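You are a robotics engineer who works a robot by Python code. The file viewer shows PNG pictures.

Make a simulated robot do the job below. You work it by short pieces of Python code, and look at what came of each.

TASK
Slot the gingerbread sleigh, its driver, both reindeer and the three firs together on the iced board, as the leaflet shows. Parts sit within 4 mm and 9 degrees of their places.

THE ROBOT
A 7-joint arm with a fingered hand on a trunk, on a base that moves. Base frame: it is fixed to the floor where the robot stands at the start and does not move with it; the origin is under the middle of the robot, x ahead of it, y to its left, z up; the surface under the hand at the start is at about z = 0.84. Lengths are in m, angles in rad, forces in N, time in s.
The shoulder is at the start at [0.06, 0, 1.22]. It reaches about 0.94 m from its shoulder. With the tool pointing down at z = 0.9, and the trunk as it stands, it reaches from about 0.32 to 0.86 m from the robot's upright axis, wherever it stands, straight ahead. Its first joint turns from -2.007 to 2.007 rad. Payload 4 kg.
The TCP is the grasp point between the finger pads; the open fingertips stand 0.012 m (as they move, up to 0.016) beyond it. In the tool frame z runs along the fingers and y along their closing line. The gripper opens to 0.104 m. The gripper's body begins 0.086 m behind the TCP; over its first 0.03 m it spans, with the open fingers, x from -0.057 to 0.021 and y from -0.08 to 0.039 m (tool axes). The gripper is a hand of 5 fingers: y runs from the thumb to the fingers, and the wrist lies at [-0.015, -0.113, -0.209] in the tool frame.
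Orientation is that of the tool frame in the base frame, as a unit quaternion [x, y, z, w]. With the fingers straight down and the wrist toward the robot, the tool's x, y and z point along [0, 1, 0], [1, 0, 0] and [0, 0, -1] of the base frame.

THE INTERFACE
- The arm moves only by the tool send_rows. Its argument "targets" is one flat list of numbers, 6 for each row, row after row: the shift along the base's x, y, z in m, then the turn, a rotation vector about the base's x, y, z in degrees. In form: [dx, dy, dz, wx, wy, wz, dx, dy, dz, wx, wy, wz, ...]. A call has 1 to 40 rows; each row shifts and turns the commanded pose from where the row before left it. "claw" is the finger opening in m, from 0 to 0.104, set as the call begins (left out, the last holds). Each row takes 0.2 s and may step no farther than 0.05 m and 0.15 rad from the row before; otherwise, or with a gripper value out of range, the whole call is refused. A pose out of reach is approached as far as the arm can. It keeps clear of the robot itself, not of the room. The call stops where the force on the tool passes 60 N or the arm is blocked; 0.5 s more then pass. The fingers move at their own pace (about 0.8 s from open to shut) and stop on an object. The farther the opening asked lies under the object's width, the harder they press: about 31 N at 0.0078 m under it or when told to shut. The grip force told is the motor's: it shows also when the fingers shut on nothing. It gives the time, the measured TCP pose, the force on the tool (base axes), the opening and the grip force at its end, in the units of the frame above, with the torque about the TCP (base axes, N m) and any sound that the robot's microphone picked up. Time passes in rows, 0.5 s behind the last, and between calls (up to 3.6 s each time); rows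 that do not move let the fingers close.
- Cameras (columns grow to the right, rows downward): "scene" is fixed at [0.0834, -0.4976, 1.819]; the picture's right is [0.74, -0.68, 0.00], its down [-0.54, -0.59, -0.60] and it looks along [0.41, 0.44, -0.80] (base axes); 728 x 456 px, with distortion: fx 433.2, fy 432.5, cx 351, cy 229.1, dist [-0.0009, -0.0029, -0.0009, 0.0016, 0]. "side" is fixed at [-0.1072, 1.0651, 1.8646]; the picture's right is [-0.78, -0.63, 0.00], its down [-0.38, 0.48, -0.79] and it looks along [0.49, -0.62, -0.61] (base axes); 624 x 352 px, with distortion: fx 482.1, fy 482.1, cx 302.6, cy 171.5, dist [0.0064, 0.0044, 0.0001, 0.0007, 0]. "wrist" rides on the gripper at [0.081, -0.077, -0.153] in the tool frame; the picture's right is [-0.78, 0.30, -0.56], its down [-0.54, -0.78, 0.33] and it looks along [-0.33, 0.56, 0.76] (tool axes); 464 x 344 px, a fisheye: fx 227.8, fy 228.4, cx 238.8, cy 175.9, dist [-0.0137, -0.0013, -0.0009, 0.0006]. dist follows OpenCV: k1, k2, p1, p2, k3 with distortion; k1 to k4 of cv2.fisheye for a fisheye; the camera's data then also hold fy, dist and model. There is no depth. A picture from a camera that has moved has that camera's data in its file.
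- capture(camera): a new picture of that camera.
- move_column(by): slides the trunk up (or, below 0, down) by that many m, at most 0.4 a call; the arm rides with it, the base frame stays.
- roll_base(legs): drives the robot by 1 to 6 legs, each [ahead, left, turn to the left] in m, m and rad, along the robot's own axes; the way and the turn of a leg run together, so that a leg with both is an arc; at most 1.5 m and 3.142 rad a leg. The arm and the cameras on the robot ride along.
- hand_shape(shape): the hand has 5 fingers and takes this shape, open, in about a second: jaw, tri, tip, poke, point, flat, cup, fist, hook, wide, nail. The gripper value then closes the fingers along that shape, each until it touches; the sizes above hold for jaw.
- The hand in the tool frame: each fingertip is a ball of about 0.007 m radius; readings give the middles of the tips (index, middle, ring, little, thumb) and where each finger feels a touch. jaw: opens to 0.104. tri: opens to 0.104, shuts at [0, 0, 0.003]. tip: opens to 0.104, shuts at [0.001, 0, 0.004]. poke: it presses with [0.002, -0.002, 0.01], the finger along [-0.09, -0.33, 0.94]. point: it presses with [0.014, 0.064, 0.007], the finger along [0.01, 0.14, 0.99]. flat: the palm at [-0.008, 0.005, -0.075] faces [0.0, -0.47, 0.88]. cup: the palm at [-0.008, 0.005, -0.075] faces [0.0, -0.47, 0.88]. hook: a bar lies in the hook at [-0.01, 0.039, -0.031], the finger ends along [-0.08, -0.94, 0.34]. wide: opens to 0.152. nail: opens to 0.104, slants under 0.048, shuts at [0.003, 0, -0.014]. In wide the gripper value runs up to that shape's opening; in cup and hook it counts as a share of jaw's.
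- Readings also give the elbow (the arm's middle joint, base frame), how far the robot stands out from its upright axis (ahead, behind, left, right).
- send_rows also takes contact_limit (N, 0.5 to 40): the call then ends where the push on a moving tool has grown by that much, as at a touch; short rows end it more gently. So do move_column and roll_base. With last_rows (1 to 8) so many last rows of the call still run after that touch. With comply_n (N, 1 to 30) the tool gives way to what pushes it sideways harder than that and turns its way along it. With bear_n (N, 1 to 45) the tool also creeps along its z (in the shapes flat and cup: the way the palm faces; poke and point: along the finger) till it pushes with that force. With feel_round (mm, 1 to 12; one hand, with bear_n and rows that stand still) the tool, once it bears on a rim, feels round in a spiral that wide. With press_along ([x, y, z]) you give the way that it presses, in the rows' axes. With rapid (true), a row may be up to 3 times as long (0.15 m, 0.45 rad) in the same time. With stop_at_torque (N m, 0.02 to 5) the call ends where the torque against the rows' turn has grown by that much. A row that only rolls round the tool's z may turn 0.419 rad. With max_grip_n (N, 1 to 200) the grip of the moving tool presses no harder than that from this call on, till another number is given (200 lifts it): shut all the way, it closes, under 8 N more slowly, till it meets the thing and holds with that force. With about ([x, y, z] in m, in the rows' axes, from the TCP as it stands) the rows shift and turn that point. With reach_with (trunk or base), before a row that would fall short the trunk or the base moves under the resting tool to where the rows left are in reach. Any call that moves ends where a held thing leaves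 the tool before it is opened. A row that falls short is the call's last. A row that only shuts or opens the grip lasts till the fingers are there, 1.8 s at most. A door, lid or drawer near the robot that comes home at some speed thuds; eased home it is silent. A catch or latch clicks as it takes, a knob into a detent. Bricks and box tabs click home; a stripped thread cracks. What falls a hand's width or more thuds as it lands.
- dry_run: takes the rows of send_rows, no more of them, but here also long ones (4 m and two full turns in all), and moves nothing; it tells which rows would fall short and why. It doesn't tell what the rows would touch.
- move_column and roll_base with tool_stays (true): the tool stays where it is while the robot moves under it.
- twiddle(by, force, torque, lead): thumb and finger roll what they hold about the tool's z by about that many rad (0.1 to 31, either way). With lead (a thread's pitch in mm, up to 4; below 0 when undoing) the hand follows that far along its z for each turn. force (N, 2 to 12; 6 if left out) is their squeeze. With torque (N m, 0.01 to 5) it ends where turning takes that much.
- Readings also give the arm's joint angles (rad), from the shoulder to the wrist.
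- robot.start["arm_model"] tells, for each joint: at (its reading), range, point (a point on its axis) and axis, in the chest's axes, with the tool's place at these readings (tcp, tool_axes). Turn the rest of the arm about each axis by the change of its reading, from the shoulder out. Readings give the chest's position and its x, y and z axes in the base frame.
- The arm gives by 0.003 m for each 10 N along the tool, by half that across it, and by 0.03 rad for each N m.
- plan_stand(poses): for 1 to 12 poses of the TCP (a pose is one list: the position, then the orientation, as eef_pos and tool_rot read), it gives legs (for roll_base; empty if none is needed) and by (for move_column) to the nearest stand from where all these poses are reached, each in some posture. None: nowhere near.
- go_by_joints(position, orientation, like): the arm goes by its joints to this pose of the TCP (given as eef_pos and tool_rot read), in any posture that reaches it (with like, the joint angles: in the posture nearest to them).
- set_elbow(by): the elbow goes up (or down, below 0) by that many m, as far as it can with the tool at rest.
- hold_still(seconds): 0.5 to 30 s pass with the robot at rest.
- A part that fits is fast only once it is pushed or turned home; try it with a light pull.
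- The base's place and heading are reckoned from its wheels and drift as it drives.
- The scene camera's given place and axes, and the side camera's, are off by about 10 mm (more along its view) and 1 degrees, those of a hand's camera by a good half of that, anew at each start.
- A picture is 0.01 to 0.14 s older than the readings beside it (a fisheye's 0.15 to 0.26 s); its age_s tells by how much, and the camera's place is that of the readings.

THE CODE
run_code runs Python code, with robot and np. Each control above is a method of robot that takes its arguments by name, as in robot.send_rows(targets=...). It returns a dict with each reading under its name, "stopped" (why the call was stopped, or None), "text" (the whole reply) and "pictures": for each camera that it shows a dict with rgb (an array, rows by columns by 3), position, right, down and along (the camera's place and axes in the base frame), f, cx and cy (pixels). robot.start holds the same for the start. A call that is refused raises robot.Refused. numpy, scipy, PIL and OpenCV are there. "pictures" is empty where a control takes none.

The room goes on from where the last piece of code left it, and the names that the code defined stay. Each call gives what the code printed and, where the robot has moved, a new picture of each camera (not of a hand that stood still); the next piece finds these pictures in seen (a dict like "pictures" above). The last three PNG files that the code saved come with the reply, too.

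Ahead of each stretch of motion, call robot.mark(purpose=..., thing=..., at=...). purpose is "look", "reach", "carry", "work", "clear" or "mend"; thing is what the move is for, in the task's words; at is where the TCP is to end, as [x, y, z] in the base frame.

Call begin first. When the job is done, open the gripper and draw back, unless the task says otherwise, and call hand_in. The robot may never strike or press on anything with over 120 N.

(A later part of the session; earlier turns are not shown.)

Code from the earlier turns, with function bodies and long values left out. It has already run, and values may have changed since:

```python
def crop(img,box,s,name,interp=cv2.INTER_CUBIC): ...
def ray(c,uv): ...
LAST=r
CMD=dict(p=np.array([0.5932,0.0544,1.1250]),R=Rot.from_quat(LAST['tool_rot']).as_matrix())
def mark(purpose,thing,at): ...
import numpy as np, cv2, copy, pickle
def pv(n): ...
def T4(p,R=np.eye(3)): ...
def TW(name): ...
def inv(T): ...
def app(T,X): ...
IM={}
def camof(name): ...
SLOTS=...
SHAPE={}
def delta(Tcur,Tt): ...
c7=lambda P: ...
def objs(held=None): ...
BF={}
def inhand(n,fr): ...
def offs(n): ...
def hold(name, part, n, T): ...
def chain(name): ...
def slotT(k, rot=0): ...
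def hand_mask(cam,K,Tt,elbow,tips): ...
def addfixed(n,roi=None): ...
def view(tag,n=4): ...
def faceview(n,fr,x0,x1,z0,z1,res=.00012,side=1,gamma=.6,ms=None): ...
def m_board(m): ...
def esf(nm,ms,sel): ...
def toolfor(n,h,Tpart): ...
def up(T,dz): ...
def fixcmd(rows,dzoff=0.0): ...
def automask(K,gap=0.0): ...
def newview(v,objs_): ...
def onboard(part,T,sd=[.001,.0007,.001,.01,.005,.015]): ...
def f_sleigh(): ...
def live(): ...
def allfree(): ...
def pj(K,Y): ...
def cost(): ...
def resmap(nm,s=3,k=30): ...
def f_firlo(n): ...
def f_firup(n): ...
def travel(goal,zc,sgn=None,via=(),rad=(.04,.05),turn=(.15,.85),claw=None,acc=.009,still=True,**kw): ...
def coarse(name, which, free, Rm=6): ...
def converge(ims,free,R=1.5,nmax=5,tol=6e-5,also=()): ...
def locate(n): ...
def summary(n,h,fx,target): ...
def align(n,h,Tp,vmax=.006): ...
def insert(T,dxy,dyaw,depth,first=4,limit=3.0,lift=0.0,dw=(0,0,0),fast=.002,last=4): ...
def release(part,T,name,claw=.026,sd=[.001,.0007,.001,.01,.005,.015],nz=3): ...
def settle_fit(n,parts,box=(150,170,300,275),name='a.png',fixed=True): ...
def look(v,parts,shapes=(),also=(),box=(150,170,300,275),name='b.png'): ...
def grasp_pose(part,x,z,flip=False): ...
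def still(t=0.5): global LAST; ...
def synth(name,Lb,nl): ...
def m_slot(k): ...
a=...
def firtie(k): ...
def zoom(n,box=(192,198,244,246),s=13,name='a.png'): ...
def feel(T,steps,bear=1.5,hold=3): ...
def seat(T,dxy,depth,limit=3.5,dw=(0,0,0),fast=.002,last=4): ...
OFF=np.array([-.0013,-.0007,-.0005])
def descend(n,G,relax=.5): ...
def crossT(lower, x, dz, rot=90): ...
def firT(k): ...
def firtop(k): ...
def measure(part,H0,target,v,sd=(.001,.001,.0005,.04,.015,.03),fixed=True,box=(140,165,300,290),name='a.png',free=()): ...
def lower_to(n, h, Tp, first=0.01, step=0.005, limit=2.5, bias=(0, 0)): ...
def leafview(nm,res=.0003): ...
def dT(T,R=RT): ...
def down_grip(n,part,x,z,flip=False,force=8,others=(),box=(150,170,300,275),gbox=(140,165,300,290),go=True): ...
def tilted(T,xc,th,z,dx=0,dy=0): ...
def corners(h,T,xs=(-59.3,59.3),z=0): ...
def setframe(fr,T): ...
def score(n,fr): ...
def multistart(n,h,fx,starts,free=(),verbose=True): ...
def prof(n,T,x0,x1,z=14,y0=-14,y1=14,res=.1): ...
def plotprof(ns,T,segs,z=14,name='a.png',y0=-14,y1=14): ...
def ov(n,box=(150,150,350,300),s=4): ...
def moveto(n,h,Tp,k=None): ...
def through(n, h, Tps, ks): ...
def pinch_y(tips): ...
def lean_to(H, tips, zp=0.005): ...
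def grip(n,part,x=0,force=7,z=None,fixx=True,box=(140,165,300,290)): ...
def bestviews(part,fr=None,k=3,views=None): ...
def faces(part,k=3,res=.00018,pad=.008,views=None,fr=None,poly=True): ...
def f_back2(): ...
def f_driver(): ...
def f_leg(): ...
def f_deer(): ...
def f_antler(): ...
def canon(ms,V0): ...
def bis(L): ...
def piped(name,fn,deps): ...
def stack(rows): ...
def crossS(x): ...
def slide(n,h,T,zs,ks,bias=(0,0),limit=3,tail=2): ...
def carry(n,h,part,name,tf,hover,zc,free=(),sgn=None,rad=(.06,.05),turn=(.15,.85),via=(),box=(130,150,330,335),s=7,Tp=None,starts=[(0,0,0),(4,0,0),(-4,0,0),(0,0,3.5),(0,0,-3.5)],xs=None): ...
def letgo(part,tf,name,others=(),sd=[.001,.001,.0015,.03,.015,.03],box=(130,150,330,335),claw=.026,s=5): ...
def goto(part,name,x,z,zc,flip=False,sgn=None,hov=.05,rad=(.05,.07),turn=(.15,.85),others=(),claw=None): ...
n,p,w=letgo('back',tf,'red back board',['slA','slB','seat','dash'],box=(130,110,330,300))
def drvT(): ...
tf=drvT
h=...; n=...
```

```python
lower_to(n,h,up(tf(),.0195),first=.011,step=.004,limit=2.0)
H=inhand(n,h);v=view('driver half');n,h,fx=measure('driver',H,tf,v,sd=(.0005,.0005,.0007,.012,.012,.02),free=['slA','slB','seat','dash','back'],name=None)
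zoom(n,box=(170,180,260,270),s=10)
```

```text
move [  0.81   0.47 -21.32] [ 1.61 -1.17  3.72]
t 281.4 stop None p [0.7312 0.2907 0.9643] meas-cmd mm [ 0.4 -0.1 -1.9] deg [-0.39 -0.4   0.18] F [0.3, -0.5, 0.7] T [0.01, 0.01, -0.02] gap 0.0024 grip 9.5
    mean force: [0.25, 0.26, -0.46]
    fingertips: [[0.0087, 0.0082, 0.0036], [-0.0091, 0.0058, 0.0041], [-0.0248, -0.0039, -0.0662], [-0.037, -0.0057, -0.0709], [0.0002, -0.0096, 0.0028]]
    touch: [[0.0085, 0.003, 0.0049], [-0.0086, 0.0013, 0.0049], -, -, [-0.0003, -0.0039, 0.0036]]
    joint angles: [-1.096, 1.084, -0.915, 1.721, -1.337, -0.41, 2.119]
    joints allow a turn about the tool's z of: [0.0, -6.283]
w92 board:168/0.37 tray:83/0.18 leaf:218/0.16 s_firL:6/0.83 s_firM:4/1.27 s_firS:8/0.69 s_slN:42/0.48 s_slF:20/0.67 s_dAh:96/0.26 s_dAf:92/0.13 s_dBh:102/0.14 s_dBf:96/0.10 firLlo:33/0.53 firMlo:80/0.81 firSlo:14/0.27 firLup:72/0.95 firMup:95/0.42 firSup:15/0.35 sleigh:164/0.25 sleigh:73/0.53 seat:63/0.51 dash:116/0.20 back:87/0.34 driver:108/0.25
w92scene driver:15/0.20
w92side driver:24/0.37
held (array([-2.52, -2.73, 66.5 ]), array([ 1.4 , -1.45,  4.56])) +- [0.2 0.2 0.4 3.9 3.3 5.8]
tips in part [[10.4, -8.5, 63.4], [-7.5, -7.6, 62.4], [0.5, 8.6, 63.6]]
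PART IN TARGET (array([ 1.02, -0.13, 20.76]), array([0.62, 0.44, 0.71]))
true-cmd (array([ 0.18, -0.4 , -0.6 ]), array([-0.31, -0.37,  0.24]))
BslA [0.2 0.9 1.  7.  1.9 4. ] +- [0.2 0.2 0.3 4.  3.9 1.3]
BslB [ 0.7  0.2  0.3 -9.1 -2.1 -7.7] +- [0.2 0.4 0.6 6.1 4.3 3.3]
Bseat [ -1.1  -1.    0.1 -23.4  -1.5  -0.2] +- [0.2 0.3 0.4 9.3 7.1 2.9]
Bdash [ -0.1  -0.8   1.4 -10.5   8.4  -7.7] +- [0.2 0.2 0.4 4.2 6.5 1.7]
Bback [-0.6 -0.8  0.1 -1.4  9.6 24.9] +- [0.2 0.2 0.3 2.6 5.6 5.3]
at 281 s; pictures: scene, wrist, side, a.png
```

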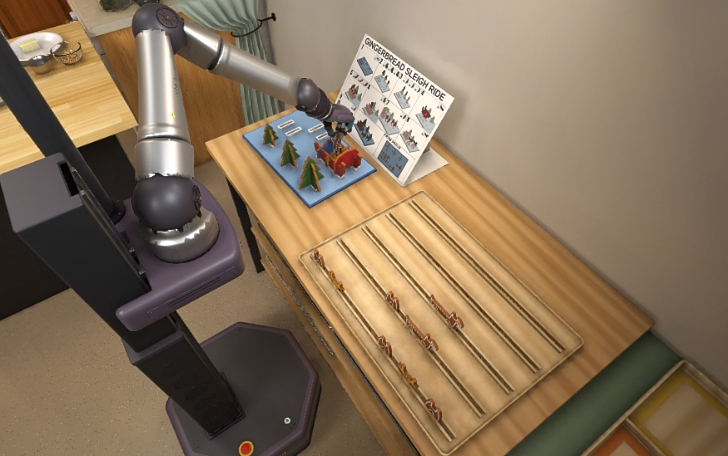

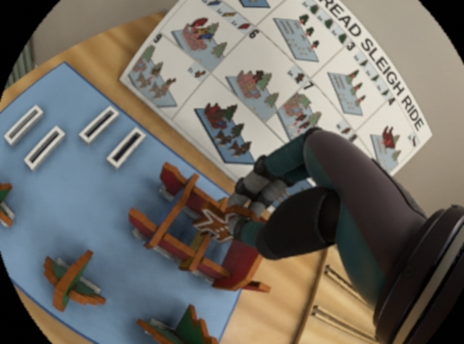

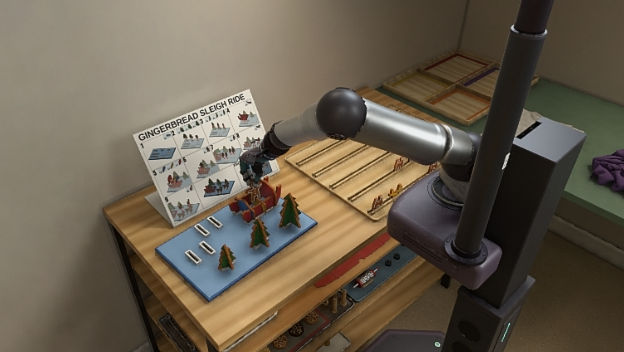

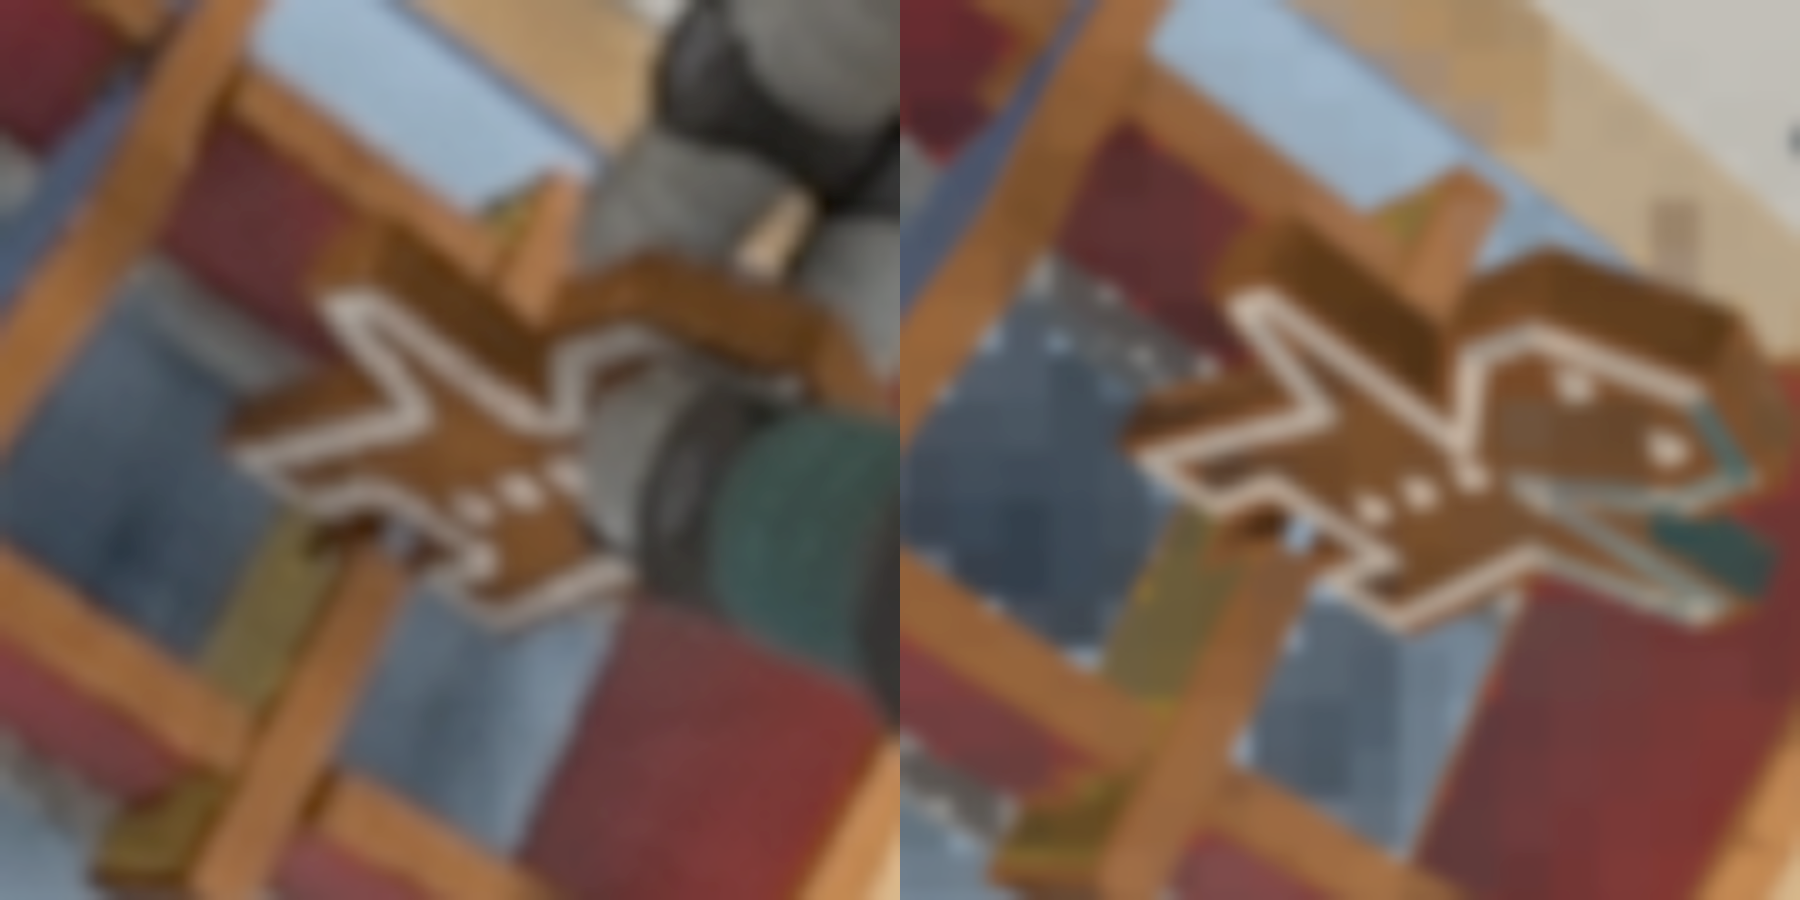

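```python
A=tf();mark('work','driver',toolfor(n,h,A)[:3,3])
slide(n,h,A,[19.5,9,3,-1.5],[1,7,2,4],bias=(.1,-.2),limit=2.5)
H=inhand(n,h);v=view('driver down');n,h,fx=measure('driver',H,tf,v,sd=(.0007,.0007,.0007,.03,.03,.02),free=['slA','slB','seat','dash','back'],name=None)
zoom(n,box=(170,180,260,270),s=8)
```

```text
leg [-0.76 -1.38 -1.23] [ 0.38 -0.66 -0.71]
  leg [ -0.     0.01 -10.5 ] [0. 0. 0.]
  leg [-0.  0. -6.] [0. 0. 0.]
  leg [-0.   0.  -4.5] [0. 0. 0.]
t 284.7 stop stopped in row 14: the force on the tool changed by as much as was asked; the commanded pose now lies on the row's line, as far along as the tool got p [0.7295 0.2881 0.9465] meas-cmd mm [ -1.3  -2.7 -19.7] deg [ 0.26 -1.04 -0.31] F [-0.8, -0.5, 0.1] T [0.03, 0.01, 0.03] gap 0.0031 grip 10.3
    fingertips: [[0.0087, 0.0082, 0.0036], [-0.0091, 0.0058, 0.0041], [-0.0248, -0.0039, -0.0662], [-0.037, -0.0057, -0.0709], [-0.001, -0.0099, 0.0029]]
    touch: [[0.0087, 0.0034, 0.0027], [-0.0083, 0.0022, 0.0037], -, -, [-0.0015, -0.0052, 0.0028]]
    joint angles: [-1.089, 1.129, -0.904, 1.728, -1.185, -0.417, 2.007]
    joints allow a turn about the tool's z of: [0.175, -6.283]
    stopped in row 14: the force on the tool changed by as much as was asked; the commanded pose now lies on the row's line, as far along as the tool got
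w93 board:161/0.38 tray:51/0.22 leaf:213/0.19 s_firL:7/0.83 s_firM:9/0.24 s_firS:2/0.76 s_slN:57/0.73 s_slF:21/0.50 s_dAh:99/0.21 s_dAf:96/0.13 s_dBh:108/0.14 s_dBf:92/0.11 firLlo:29/0.58 firMlo:87/0.81 firSlo:3/0.06 firLup:73/0.81 firMup:101/0.47 firSup:4/0.30 sleigh:181/0.27 sleigh:88/0.52 seat:38/0.61 dash:113/0.22 back:79/0.34 driver:84/0.23
w93scene driver:7/0.08
w93side driver:14/0.15
held (array([-1.83, -3.42, 66.47]), array([ 2.07, -0.5 ,  3.76])) +- [0.3 0.3 0.5 5.9 5.3 8.7]
tips in part [[10.6, -8.6, 63.3], [-7.3, -7.4, 62.6], [-0.2, 8.8, 63.3]]
PART IN TARGET (array([0.14, 0.47, 0.42]), array([ 0.72, -1.24,  1.04]))
true-cmd (array([-0.17, -2.  , -0.54]), array([ 0.01, -0.37,  0.46]))
BslA [ 0.3  1.3  1.2 14.3  1.5  4.1] +- [0.2 0.2 0.2 3.9 3.9 1.3]
BslB [ 0.7  0.3  0.1 -8.9 -4.1 -8.9] +- [0.2 0.4 0.5 6.  4.2 3.3]
Bseat [ -0.9  -0.7   0.8 -42.1   1.8   1.8] +- [0.2 0.3 0.5 9.9 6.4 3.9]
Bdash [ -0.2  -0.9   0.7 -16.9  11.4  -7.8] +- [0.2 0.1 0.4 3.8 6.5 1.5]
Bback [-0.2 -0.8 -0.1 -7.1  4.3  9.4] +- [0.2 0.2 0.3 2.8 4.2 5.5]
at 285 s; pictures: scene, wrist, side, a.png
```

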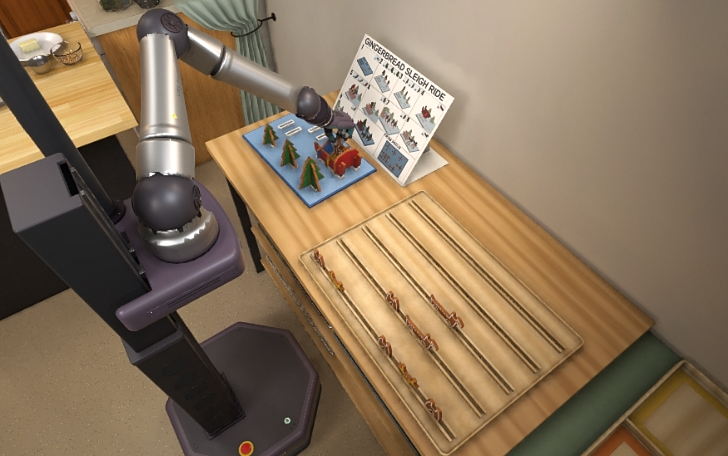

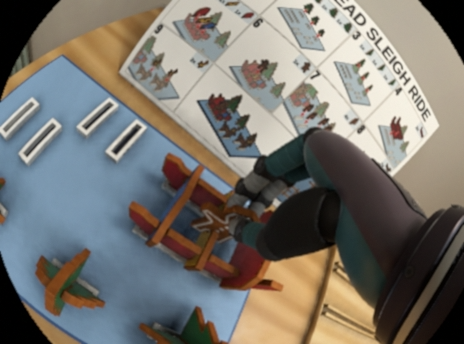

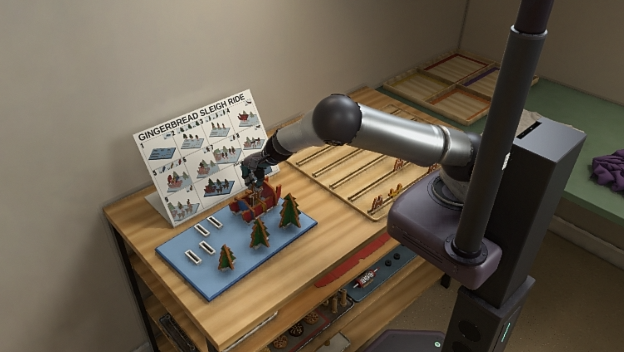

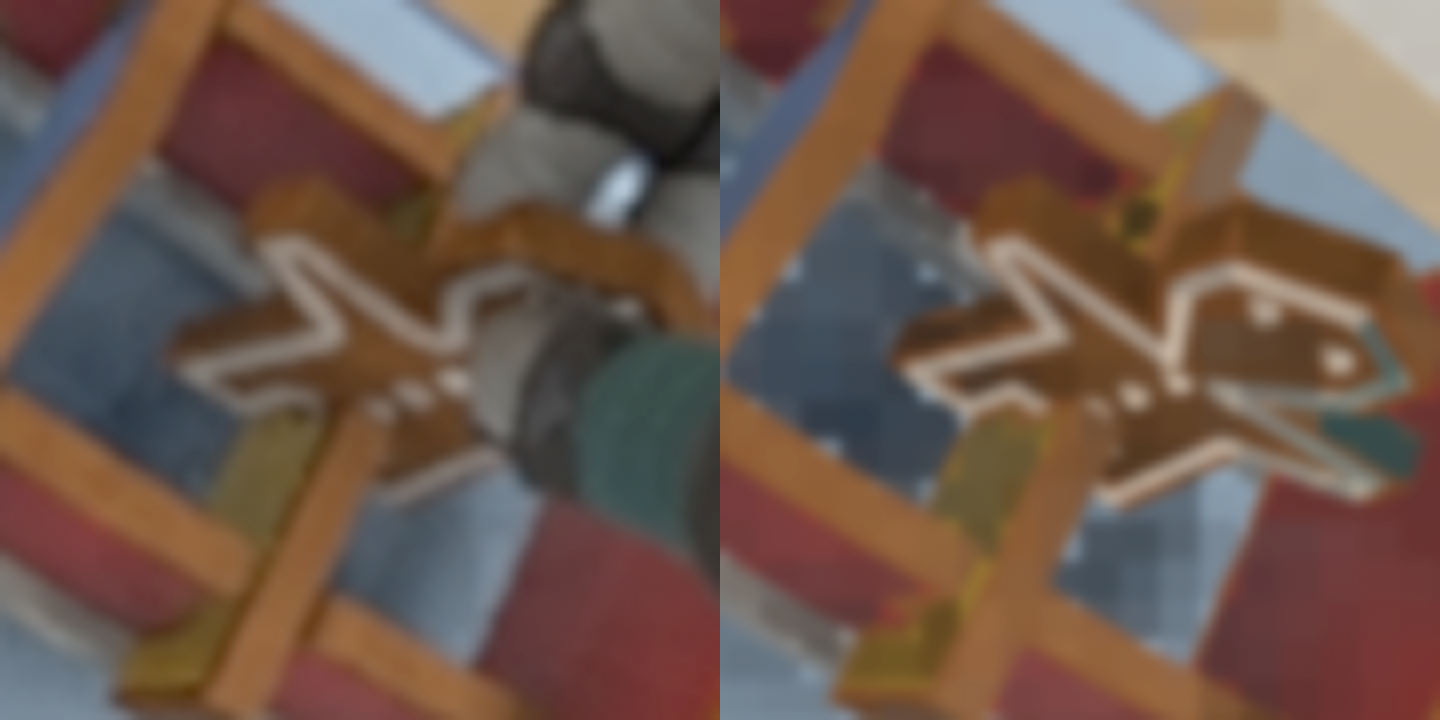

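```python
n,p,w=letgo('driver',tf,'driver',['slA','slB','dash','back'],box=(130,140,320,300),sd=[.001,.001,.001,.06,.04,.05],s=7)
print(dT(inv(slotT('slN'))@TW('Bdriver'),np.eye(3)))
for k in ['dAh','dAf','dBh','dBf']: print(k,slotT(k)[:3,3].round(4),slotT(k)[:3,0].round(3))
for p_ in ['leg1','leg2','leg3','leg4']: print(p_,TW('T'+p_)[:3,3].round(4))
```

```text
t 286.4 stop None p [0.7295 0.2881 0.9464] meas-cmd mm [-0.5 -1.4 -0.1] deg [-0.13 -0.39  0.4 ] F [0.4, 0.3, 0.0] T [0.01, 0.03, -0.01] gap 0.0276 grip 0.1
    mean force: [0.08, 0.23, 0.59]
    fingertips: [[0.0088, 0.0198, 0.0044], [-0.009, 0.0201, 0.0043], [-0.0245, -0.0069, -0.056], [-0.0365, -0.0078, -0.0631], [-0.0001, -0.0203, 0.0026]]
    joint angles: [-1.089, 1.129, -0.904, 1.728, -1.183, -0.419, 2.005]
    joints allow a turn about the tool's z of: [0.175, -6.283]
RELEASED driver [-0.02  0.06  0.51] [-0.52 -0.01  0.55] score 121.0
(array([ -0.99, -30.54,  27.63]), array([-0.52, -0.01,  0.55]))
dAh [0.7801 0.4154 0.8519] [-0.996  0.091  0.   ]
dAf [0.7844 0.4631 0.852 ] [-0.996  0.091  0.   ]
dBh [0.7176 0.5011 0.852 ] [-0.996  0.091  0.   ]
dBf [0.722  0.549  0.8521] [-0.996  0.091  0.   ]
leg1 [0.4411 0.0409 0.8483]
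leg2 [ 0.4932 -0.1782  0.8483]
leg3 [ 0.3969 -0.2456  0.8481]
leg4 [ 0.3706 -0.413   0.848 ]
at 286 s; pictures: scene, wrist, side, a.png
```

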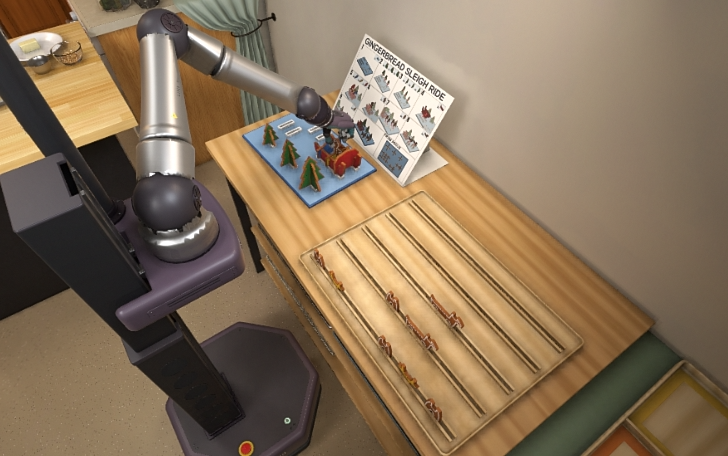

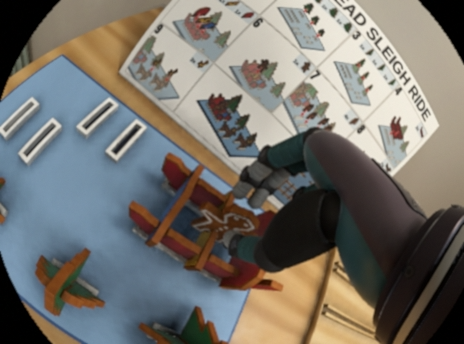

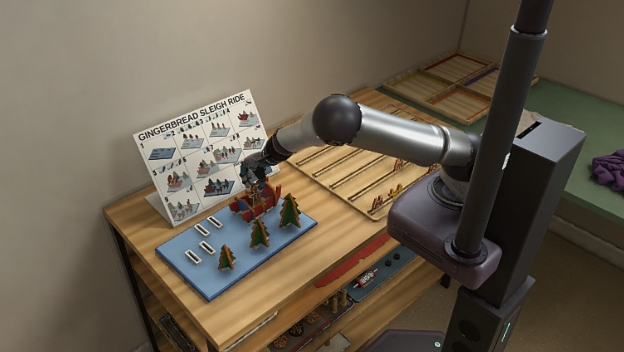

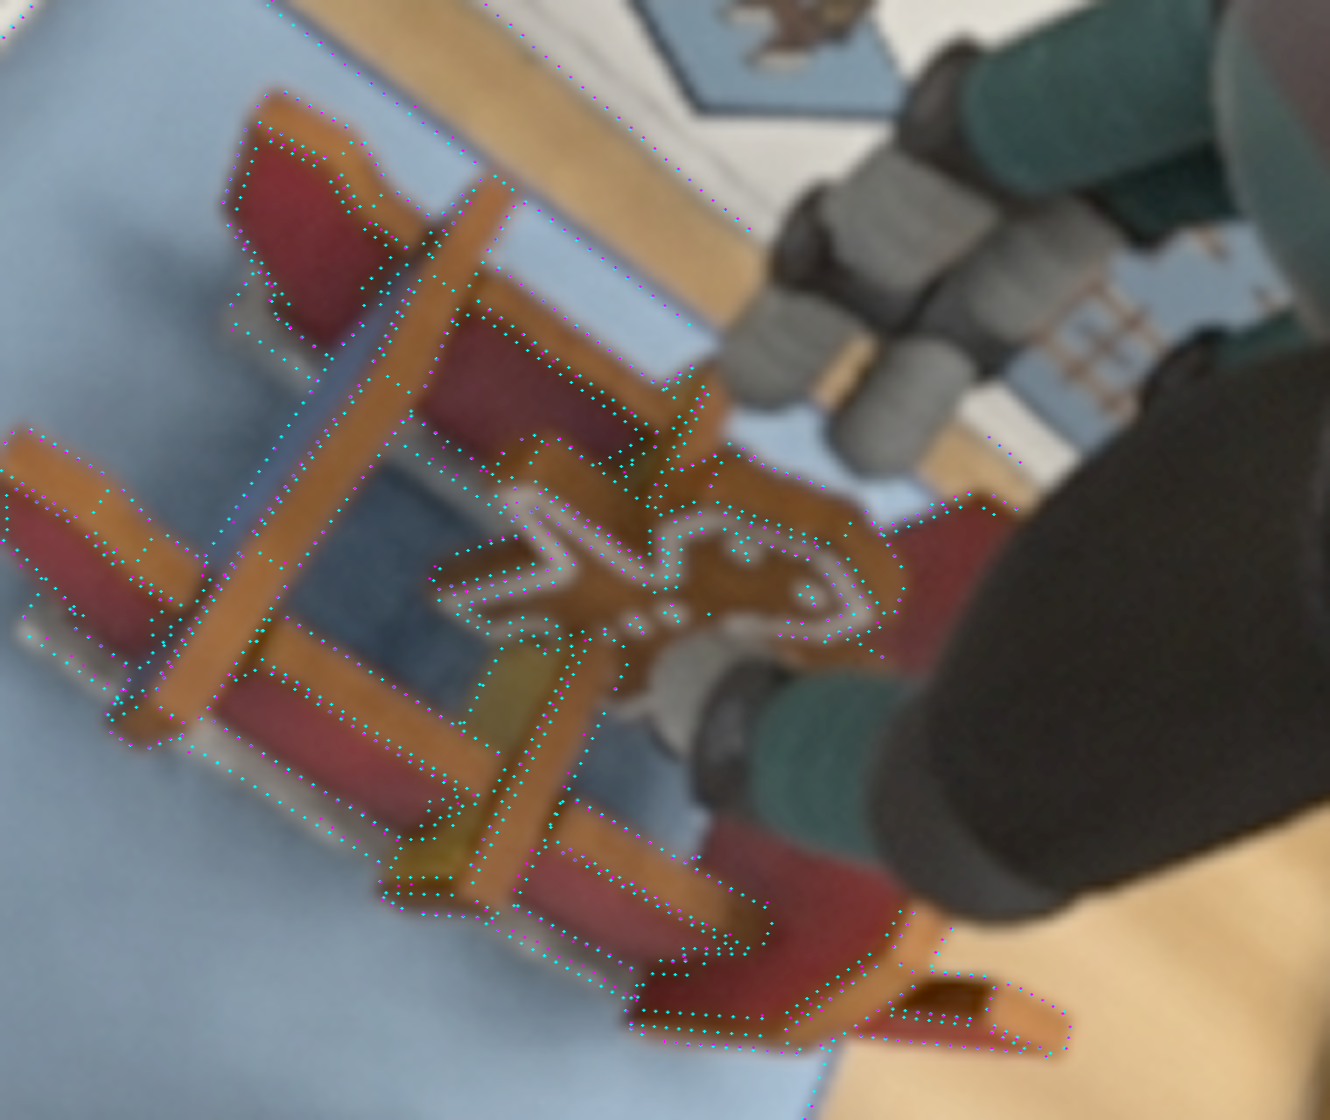

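```python
c=camof('w74');Tt=inv(TW('tw74'));o=app(Tt,c['position'])
def hit(px,x):
    r=Tt[:3,:3]@np.ravel(ray(c,np.array(px,float)));return ((o+r*(x*1e-3-o[0])/r[0])*1e3).round(0)
print(o)
for nm,px,x in [('thumb tip',(231,239),0),('thumb IP',(240,246),0),('teal low',(245,259),0),('teal low2',(256,263),0),('black low',(268,271),0),('black low2',(285,268),0),('black3',(330,250),0),
   ('index tip',(240,190),9),('DIP out',(242,168),10),('PIP out',(260,147),11),('prox out',(285,137),12),('MCP',(310,127),13)]: print(nm,hit(px,x))
crop(IM['w74']['K']['rgb'],(215,115,350,285),6,'a.png')
```

```text
[ 0.08064812 -0.07780637 -0.15011711]
thumb tip [  0. -20.   5.]
thumb IP [  0. -28. -12.]
teal low [  0. -39. -24.]
teal low2 [  0. -42. -37.]
black low [  0. -48. -51.]
black low2 [  0. -46. -64.]
black3 [  0. -39. -91.]
index tip [ 9. 22.  2.]
DIP out [10. 51. 13.]
PIP out [ 11.  65. -11.]
prox out [ 12.  52. -48.]
MCP [ 13.  43. -77.]
at 286 s; pictures: a.png
```

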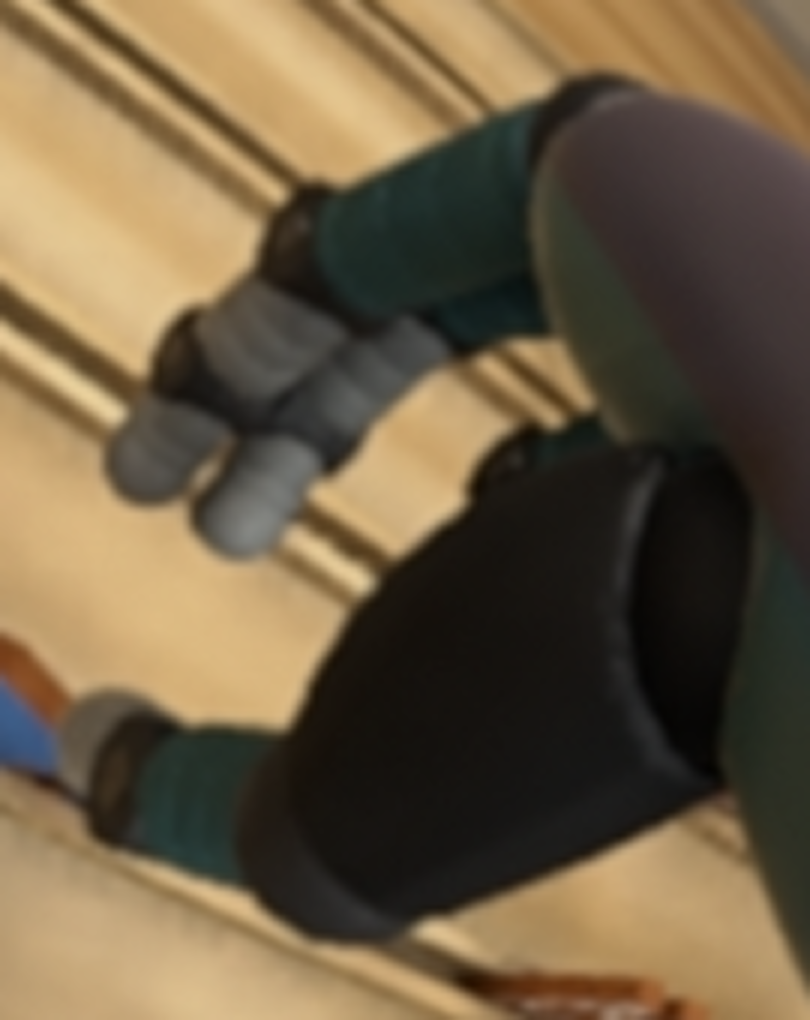

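```python
import inspect
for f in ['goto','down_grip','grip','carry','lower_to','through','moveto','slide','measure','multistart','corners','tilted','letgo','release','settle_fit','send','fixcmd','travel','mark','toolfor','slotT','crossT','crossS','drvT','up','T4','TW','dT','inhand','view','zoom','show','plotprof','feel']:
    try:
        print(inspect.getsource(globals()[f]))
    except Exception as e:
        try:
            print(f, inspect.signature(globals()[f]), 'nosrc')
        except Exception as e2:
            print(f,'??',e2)
```

```text
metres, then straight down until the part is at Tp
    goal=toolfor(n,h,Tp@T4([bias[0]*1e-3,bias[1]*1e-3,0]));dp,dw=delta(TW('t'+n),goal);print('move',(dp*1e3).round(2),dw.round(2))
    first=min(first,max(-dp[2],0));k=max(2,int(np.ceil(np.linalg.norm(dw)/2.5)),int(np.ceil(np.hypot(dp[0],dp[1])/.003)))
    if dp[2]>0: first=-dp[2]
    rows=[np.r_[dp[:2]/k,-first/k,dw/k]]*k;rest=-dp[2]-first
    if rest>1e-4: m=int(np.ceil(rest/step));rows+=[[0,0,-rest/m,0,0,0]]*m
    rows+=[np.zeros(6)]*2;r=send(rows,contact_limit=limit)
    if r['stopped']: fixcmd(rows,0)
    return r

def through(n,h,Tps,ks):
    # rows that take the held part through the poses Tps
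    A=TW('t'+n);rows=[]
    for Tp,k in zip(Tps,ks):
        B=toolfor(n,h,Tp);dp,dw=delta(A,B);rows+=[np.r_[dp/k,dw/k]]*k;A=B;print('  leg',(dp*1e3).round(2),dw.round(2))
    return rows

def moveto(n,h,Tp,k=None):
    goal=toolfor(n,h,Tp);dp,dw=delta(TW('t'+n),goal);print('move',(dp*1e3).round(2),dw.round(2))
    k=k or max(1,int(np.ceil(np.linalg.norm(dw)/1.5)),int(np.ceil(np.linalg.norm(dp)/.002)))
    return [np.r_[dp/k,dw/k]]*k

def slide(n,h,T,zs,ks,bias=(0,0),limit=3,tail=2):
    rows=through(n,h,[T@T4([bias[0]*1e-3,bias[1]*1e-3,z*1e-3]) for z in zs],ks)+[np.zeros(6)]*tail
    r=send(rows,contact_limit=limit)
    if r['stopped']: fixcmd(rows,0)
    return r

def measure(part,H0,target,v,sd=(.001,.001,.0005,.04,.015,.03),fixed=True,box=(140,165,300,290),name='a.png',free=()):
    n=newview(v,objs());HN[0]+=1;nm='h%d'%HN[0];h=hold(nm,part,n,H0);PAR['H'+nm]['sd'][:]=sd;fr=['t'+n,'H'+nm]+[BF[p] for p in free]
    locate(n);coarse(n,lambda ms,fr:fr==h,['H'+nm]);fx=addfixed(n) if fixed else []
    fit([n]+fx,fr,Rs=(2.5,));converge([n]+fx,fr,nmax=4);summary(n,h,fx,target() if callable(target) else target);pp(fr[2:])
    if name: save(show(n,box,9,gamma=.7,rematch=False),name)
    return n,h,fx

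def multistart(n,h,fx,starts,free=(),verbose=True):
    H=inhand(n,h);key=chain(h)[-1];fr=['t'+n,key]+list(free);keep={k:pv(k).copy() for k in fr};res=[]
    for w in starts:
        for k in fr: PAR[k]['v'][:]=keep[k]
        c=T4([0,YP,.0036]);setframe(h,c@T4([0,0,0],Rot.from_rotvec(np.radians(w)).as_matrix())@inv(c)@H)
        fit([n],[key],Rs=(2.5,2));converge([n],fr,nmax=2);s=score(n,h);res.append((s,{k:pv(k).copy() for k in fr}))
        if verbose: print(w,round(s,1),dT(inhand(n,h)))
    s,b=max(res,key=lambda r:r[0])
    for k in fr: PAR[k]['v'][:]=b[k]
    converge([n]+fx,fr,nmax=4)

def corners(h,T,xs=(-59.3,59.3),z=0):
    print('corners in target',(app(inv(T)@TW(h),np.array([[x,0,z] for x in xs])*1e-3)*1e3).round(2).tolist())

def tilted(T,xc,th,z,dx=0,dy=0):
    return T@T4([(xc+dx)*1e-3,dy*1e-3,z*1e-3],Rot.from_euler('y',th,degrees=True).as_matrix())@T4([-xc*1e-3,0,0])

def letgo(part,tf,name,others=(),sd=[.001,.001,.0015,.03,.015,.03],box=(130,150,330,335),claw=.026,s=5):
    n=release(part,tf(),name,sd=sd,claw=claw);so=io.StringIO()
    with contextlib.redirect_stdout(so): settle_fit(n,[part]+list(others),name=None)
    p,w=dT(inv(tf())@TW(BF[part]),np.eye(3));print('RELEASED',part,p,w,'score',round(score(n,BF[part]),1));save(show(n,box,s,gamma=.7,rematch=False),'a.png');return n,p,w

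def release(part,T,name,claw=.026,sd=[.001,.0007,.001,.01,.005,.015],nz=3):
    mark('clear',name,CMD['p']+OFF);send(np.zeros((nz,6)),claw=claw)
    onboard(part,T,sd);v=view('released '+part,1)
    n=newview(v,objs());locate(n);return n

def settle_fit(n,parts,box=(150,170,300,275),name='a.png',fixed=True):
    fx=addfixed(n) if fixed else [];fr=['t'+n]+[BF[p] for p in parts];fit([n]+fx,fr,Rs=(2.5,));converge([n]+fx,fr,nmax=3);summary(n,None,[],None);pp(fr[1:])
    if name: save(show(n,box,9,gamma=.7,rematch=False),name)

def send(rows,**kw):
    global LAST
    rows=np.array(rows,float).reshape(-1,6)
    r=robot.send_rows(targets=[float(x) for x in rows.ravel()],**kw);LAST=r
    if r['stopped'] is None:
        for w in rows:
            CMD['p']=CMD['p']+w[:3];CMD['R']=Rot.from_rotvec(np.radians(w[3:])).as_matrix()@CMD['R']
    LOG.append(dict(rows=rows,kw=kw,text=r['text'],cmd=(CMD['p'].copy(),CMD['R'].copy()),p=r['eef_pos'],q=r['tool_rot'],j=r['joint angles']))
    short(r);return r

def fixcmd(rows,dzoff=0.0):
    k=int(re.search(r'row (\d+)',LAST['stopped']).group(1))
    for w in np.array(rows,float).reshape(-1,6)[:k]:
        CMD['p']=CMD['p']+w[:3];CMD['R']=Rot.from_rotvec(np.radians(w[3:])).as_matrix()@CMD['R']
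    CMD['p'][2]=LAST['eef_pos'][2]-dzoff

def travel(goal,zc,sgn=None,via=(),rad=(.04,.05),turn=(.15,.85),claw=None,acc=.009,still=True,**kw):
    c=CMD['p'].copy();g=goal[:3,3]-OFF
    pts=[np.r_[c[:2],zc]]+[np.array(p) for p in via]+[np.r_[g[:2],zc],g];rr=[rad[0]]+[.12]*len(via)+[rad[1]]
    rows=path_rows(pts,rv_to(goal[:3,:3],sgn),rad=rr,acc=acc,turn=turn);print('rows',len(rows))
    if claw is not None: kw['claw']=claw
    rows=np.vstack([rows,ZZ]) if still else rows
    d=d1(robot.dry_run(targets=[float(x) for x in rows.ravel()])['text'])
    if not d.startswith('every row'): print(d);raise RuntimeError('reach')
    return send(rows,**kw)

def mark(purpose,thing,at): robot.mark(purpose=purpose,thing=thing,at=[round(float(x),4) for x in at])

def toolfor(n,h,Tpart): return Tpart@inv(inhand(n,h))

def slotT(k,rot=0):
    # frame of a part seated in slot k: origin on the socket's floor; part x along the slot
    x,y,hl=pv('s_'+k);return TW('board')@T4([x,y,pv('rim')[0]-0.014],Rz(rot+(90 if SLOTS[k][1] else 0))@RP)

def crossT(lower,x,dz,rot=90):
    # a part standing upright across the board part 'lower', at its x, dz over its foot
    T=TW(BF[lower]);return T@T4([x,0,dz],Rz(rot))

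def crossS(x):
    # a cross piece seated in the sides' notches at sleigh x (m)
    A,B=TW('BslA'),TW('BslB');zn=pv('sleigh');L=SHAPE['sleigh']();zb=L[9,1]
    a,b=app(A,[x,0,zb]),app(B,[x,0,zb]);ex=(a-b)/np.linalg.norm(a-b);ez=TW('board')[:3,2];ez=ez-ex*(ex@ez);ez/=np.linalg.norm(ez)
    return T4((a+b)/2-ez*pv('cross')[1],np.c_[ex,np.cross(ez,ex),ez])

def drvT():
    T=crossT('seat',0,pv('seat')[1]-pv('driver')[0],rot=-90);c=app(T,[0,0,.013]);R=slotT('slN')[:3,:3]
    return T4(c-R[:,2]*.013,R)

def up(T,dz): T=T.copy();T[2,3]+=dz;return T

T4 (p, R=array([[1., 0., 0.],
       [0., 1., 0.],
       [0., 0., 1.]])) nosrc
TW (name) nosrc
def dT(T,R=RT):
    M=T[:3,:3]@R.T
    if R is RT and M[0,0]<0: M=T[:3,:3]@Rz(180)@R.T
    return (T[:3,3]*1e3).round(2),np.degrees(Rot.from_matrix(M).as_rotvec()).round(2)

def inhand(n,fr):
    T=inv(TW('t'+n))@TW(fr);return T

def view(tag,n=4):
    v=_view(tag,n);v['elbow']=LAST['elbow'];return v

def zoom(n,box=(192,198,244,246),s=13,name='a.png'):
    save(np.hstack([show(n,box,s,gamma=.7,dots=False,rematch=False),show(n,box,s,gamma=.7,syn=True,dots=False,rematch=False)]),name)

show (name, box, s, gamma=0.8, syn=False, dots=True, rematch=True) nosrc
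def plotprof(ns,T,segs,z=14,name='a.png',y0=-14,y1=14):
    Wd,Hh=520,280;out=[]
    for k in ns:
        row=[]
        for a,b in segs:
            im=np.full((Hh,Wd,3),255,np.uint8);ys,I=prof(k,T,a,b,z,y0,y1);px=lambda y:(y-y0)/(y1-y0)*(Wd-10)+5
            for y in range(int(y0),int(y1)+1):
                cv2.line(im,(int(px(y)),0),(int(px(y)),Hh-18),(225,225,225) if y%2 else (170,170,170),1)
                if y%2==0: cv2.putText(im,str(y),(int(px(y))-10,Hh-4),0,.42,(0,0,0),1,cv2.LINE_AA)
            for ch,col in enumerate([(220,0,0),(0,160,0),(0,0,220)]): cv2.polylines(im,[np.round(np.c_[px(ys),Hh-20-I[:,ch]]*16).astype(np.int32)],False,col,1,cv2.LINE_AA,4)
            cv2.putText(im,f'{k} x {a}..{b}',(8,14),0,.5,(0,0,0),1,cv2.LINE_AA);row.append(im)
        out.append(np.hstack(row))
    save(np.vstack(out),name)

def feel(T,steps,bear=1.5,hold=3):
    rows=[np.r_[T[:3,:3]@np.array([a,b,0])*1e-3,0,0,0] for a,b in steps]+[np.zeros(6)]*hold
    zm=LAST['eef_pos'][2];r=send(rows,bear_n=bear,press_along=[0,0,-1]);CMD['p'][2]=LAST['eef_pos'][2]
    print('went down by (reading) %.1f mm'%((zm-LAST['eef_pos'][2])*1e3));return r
at 286 s; pictures: none, as the robot has not moved
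```

```python
np.set_printoptions(suppress=True,linewidth=200)
for s in ['leg','deer','antler']:
    print(s,(pv(s)*1e3).round(1));print((SHAPE[s]()*1e3).round(1).tolist())
print(BF)
for p in ['leg1','leg2','leg3','leg4','deerA','deerB','ant1','ant2']:
    try: print(p,dT(TW(p),np.eye(3)), TW(p)[:3,0].round(3),TW(p)[:3,2].round(3))
    except Exception as e: print(p,e)
for k in SLOTS: print(k,SLOTS[k],dT(slotT(k),np.eye(3)))
print(CMD,OFF,LAST['text'])
a=robot.capture('scene');b=robot.capture('side')
print(a.keys())
```

```text
leg [15.7 10.1 23.6 21.2 29.1 14.8 50.5 36.3]
[[0.0, 15.7], [10.1, 0.0], [23.6, 0.0], [21.2, 29.1], [14.8, 50.5], [4.4, 50.5], [4.4, 36.3], [-4.4, 36.3], [-4.4, 50.5], [-14.8, 50.5], [-21.2, 29.1], [-23.6, 0.0], [-10.1, 0.0]]
deer [ 11.7  39.7  46.   34.6  36.3  27.8 -20.7 -24.3  58.3 -36.1  48.3 -48.1 -61.8  48.  -61.2  40.7 -46.6  37.4 -41.2]
[[-41.2, 0.0], [-28.4, 0.0], [-28.4, 11.7], [-19.6, 11.7], [-19.6, 0.0], [19.6, 0.0], [19.6, 11.7], [28.4, 11.7], [28.4, 0.0], [39.7, 0.0], [46.0, 34.6], [36.3, 27.8], [-20.7, 27.8], [-24.3, 58.3], [-31.7, 58.3], [-31.7, 48.3], [-40.5, 48.3], [-40.5, 58.3], [-48.1, 58.3], [-61.8, 48.0], [-61.2, 40.7], [-46.6, 37.4]]
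antler [ 6.7 11.1 13.2 15.  31.5 23.5 32.8 32.8 22.8 29.4 23.6 44.9 15.  44.6 10.  26.7 22.6]
[[4.4, 6.7], [4.4, 0.0], [11.1, 0.0], [13.2, 15.0], [31.5, 23.5], [32.8, 32.8], [22.8, 29.4], [23.6, 44.9], [15.0, 44.6], [10.0, 26.7], [0.0, 22.6], [-10.0, 26.7], [-15.0, 44.6], [-23.6, 44.9], [-22.8, 29.4], [-32.8, 32.8], [-31.5, 23.5], [-13.2, 15.0], [-11.1, 0.0], [-4.4, 0.0], [-4.4, 6.7]]
{'firLlo': 'BfirLlo', 'firMlo': 'BfirMlo', 'firSlo': 'BfirSlo', 'firLup': 'BfirLup', 'firMup': 'BfirMup', 'firSup': 'BfirSup', 'slA': 'BslA', 'slB': 'BslB', 'seat': 'Bseat', 'dash': 'Bdash', 'back': 'Bback', 'driver': 'Bdriver'}
leg1 'leg1'
leg2 'leg2'
leg3 'leg3'
leg4 'leg4'
deerA 'deerA'
deerB 'deerB'
ant1 'ant1'
ant2 'ant2'
firL (0.026, 0) (array([605.62, 269.69, 851.89]), array([ 0.05, -0.02, 84.8 ]))
firM (0.021, 0) (array([616.69, 389.02, 851.98]), array([ 0.05, -0.02, 84.8 ]))
firS (0.018, 0) (array([627.76, 508.34, 852.07]), array([ 0.05, -0.02, 84.8 ]))
slN (0.06, 0) (array([698.16, 291.28, 851.87]), array([ 0.05, -0.02, 84.8 ]))
slF (0.06, 0) (array([757.93, 285.87, 851.85]), array([ 0.05, -0.02, 84.8 ]))
dAh (0.023, 1) (array([780.05, 415.38, 851.94]), array([  0.03,  -0.07, 174.8 ]))
dAf (0.023, 1) (array([784.44, 463.1 , 851.98]), array([  0.03,  -0.07, 174.8 ]))
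dBh (0.023, 1) (array([717.6 , 501.15, 852.03]), array([  0.03,  -0.07, 174.8 ]))
dBf (0.023, 1) (array([722.03, 548.99, 852.07]), array([  0.03,  -0.07, 174.8 ]))
{'p': array([0.73001646, 0.28945641, 0.9465    ]), 'R': array([[ 0.01523896,  0.99970284,  0.01902664],
       [ 0.99941832, -0.01580972,  0.03021703],
       [ 0.03050886,  0.01855509, -0.99936226]])} [-0.0013 -0.0007 -0.0005] clock: 286.4
eef_pos: [0.7295, 0.2881, 0.9464]
tool_rot: [0.71, 0.704, 0.019, -0.001]
ft_force: [0.4, 0.3, 0.0]
mean force: [0.08, 0.23, 0.59]
ft_torque: [0.01, 0.03, -0.01]
finger_gap: 0.0276
grip_force: 0.1
shape: tri
fingertips: [[0.0088, 0.0198, 0.0044], [-0.009, 0.0201, 0.0043], [-0.0245, -0.0069, -0.056], [-0.0365, -0.0078, -0.0631], [-0.0001, -0.0203, 0.0026]]
joint angles: [-1.089, 1.129, -0.904, 1.728, -1.183, -0.419, 2.005]
elbow: [0.3614, 0.3877, 1.3701]
joints allow a turn about the tool's z of: [0.175, -6.283]
trunk travel left (down, up): [-0.801, 0.189]
robot x, y, heading: [0.1196, 0.1413, -0.138]
stands out: [0.642, 0.276, 0.362, 0.276]
chest position: [0.1215, 0.1438, 1.2204]
chest axes: [[0.9902, -0.1399, -0.0014], [0.1399, 0.9902, -0.0019], [0.0016, 0.0017, 1.0]]
Traceback (most recent call last):
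  File "code142", line 10, in <module>
    a=robot.capture('scene');b=robot.capture('side')
TypeError: Robot.__getattr__.<locals>.call() takes 0 positional arguments but 1 was given
at 286 s; pictures: none, as the robot has not moved
```

```python
for p in ['leg1','leg2','leg3','leg4','deerA','deerB','ant1','ant2']:
    T=TW('T'+p);print(p,dT(T,np.eye(3)), T[:3,0].round(3),T[:3,2].round(3))
a=robot.capture(camera='scene');b=robot.capture(camera='side')
from PIL import Image
Image.fromarray(a['pictures']['scene']['rgb']).resize((1456,912),Image.LANCZOS).save('a.png')
Image.fromarray(b['pictures']['side']['rgb']).resize((1248,704),Image.LANCZOS).save('b.png')
```

```text
leg1 (array([441.11,  40.86, 848.26]), array([-0.06, -0.09, 81.15])) [0.154 0.988 0.   ] [-0.002 -0.     1.   ]
leg2 (array([ 493.22, -178.2 ,  848.33]), array([-0.06, -0.09, 81.3 ])) [0.151 0.988 0.   ] [-0.002 -0.     1.   ]
leg3 (array([ 396.93, -245.63,  848.12]), array([-0.3 , -0.3 , 81.16])) [0.154 0.988 0.001] [-0.007  0.001  1.   ]
leg4 (array([ 370.59, -413.  ,  848.03]), array([ 0.04, -0.01, 81.32])) [0.151 0.989 0.   ] [ 0.    -0.001  1.   ]
deerA (array([ 563.21, -279.97,  848.45]), array([ 0.07,  0.02, 81.08])) [0.155 0.988 0.   ] [ 0.001 -0.001  1.   ]
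deerB (array([ 478.23, -275.66,  848.28]), array([-0.07, -0.11, 81.16])) [0.154 0.988 0.   ] [-0.002 -0.     1.   ]
ant1 (array([427.98, -43.42, 848.22]), array([-0.18, -0.19, 81.18])) [0.153 0.988 0.   ] [-0.004  0.     1.   ]
ant2 (array([ 383.8 , -329.27,  848.08]), array([-0.18, -0.19, 81.24])) [0.152 0.988 0.   ] [-0.004  0.     1.   ]
at 286 s; pictures: a.png, b.png
```

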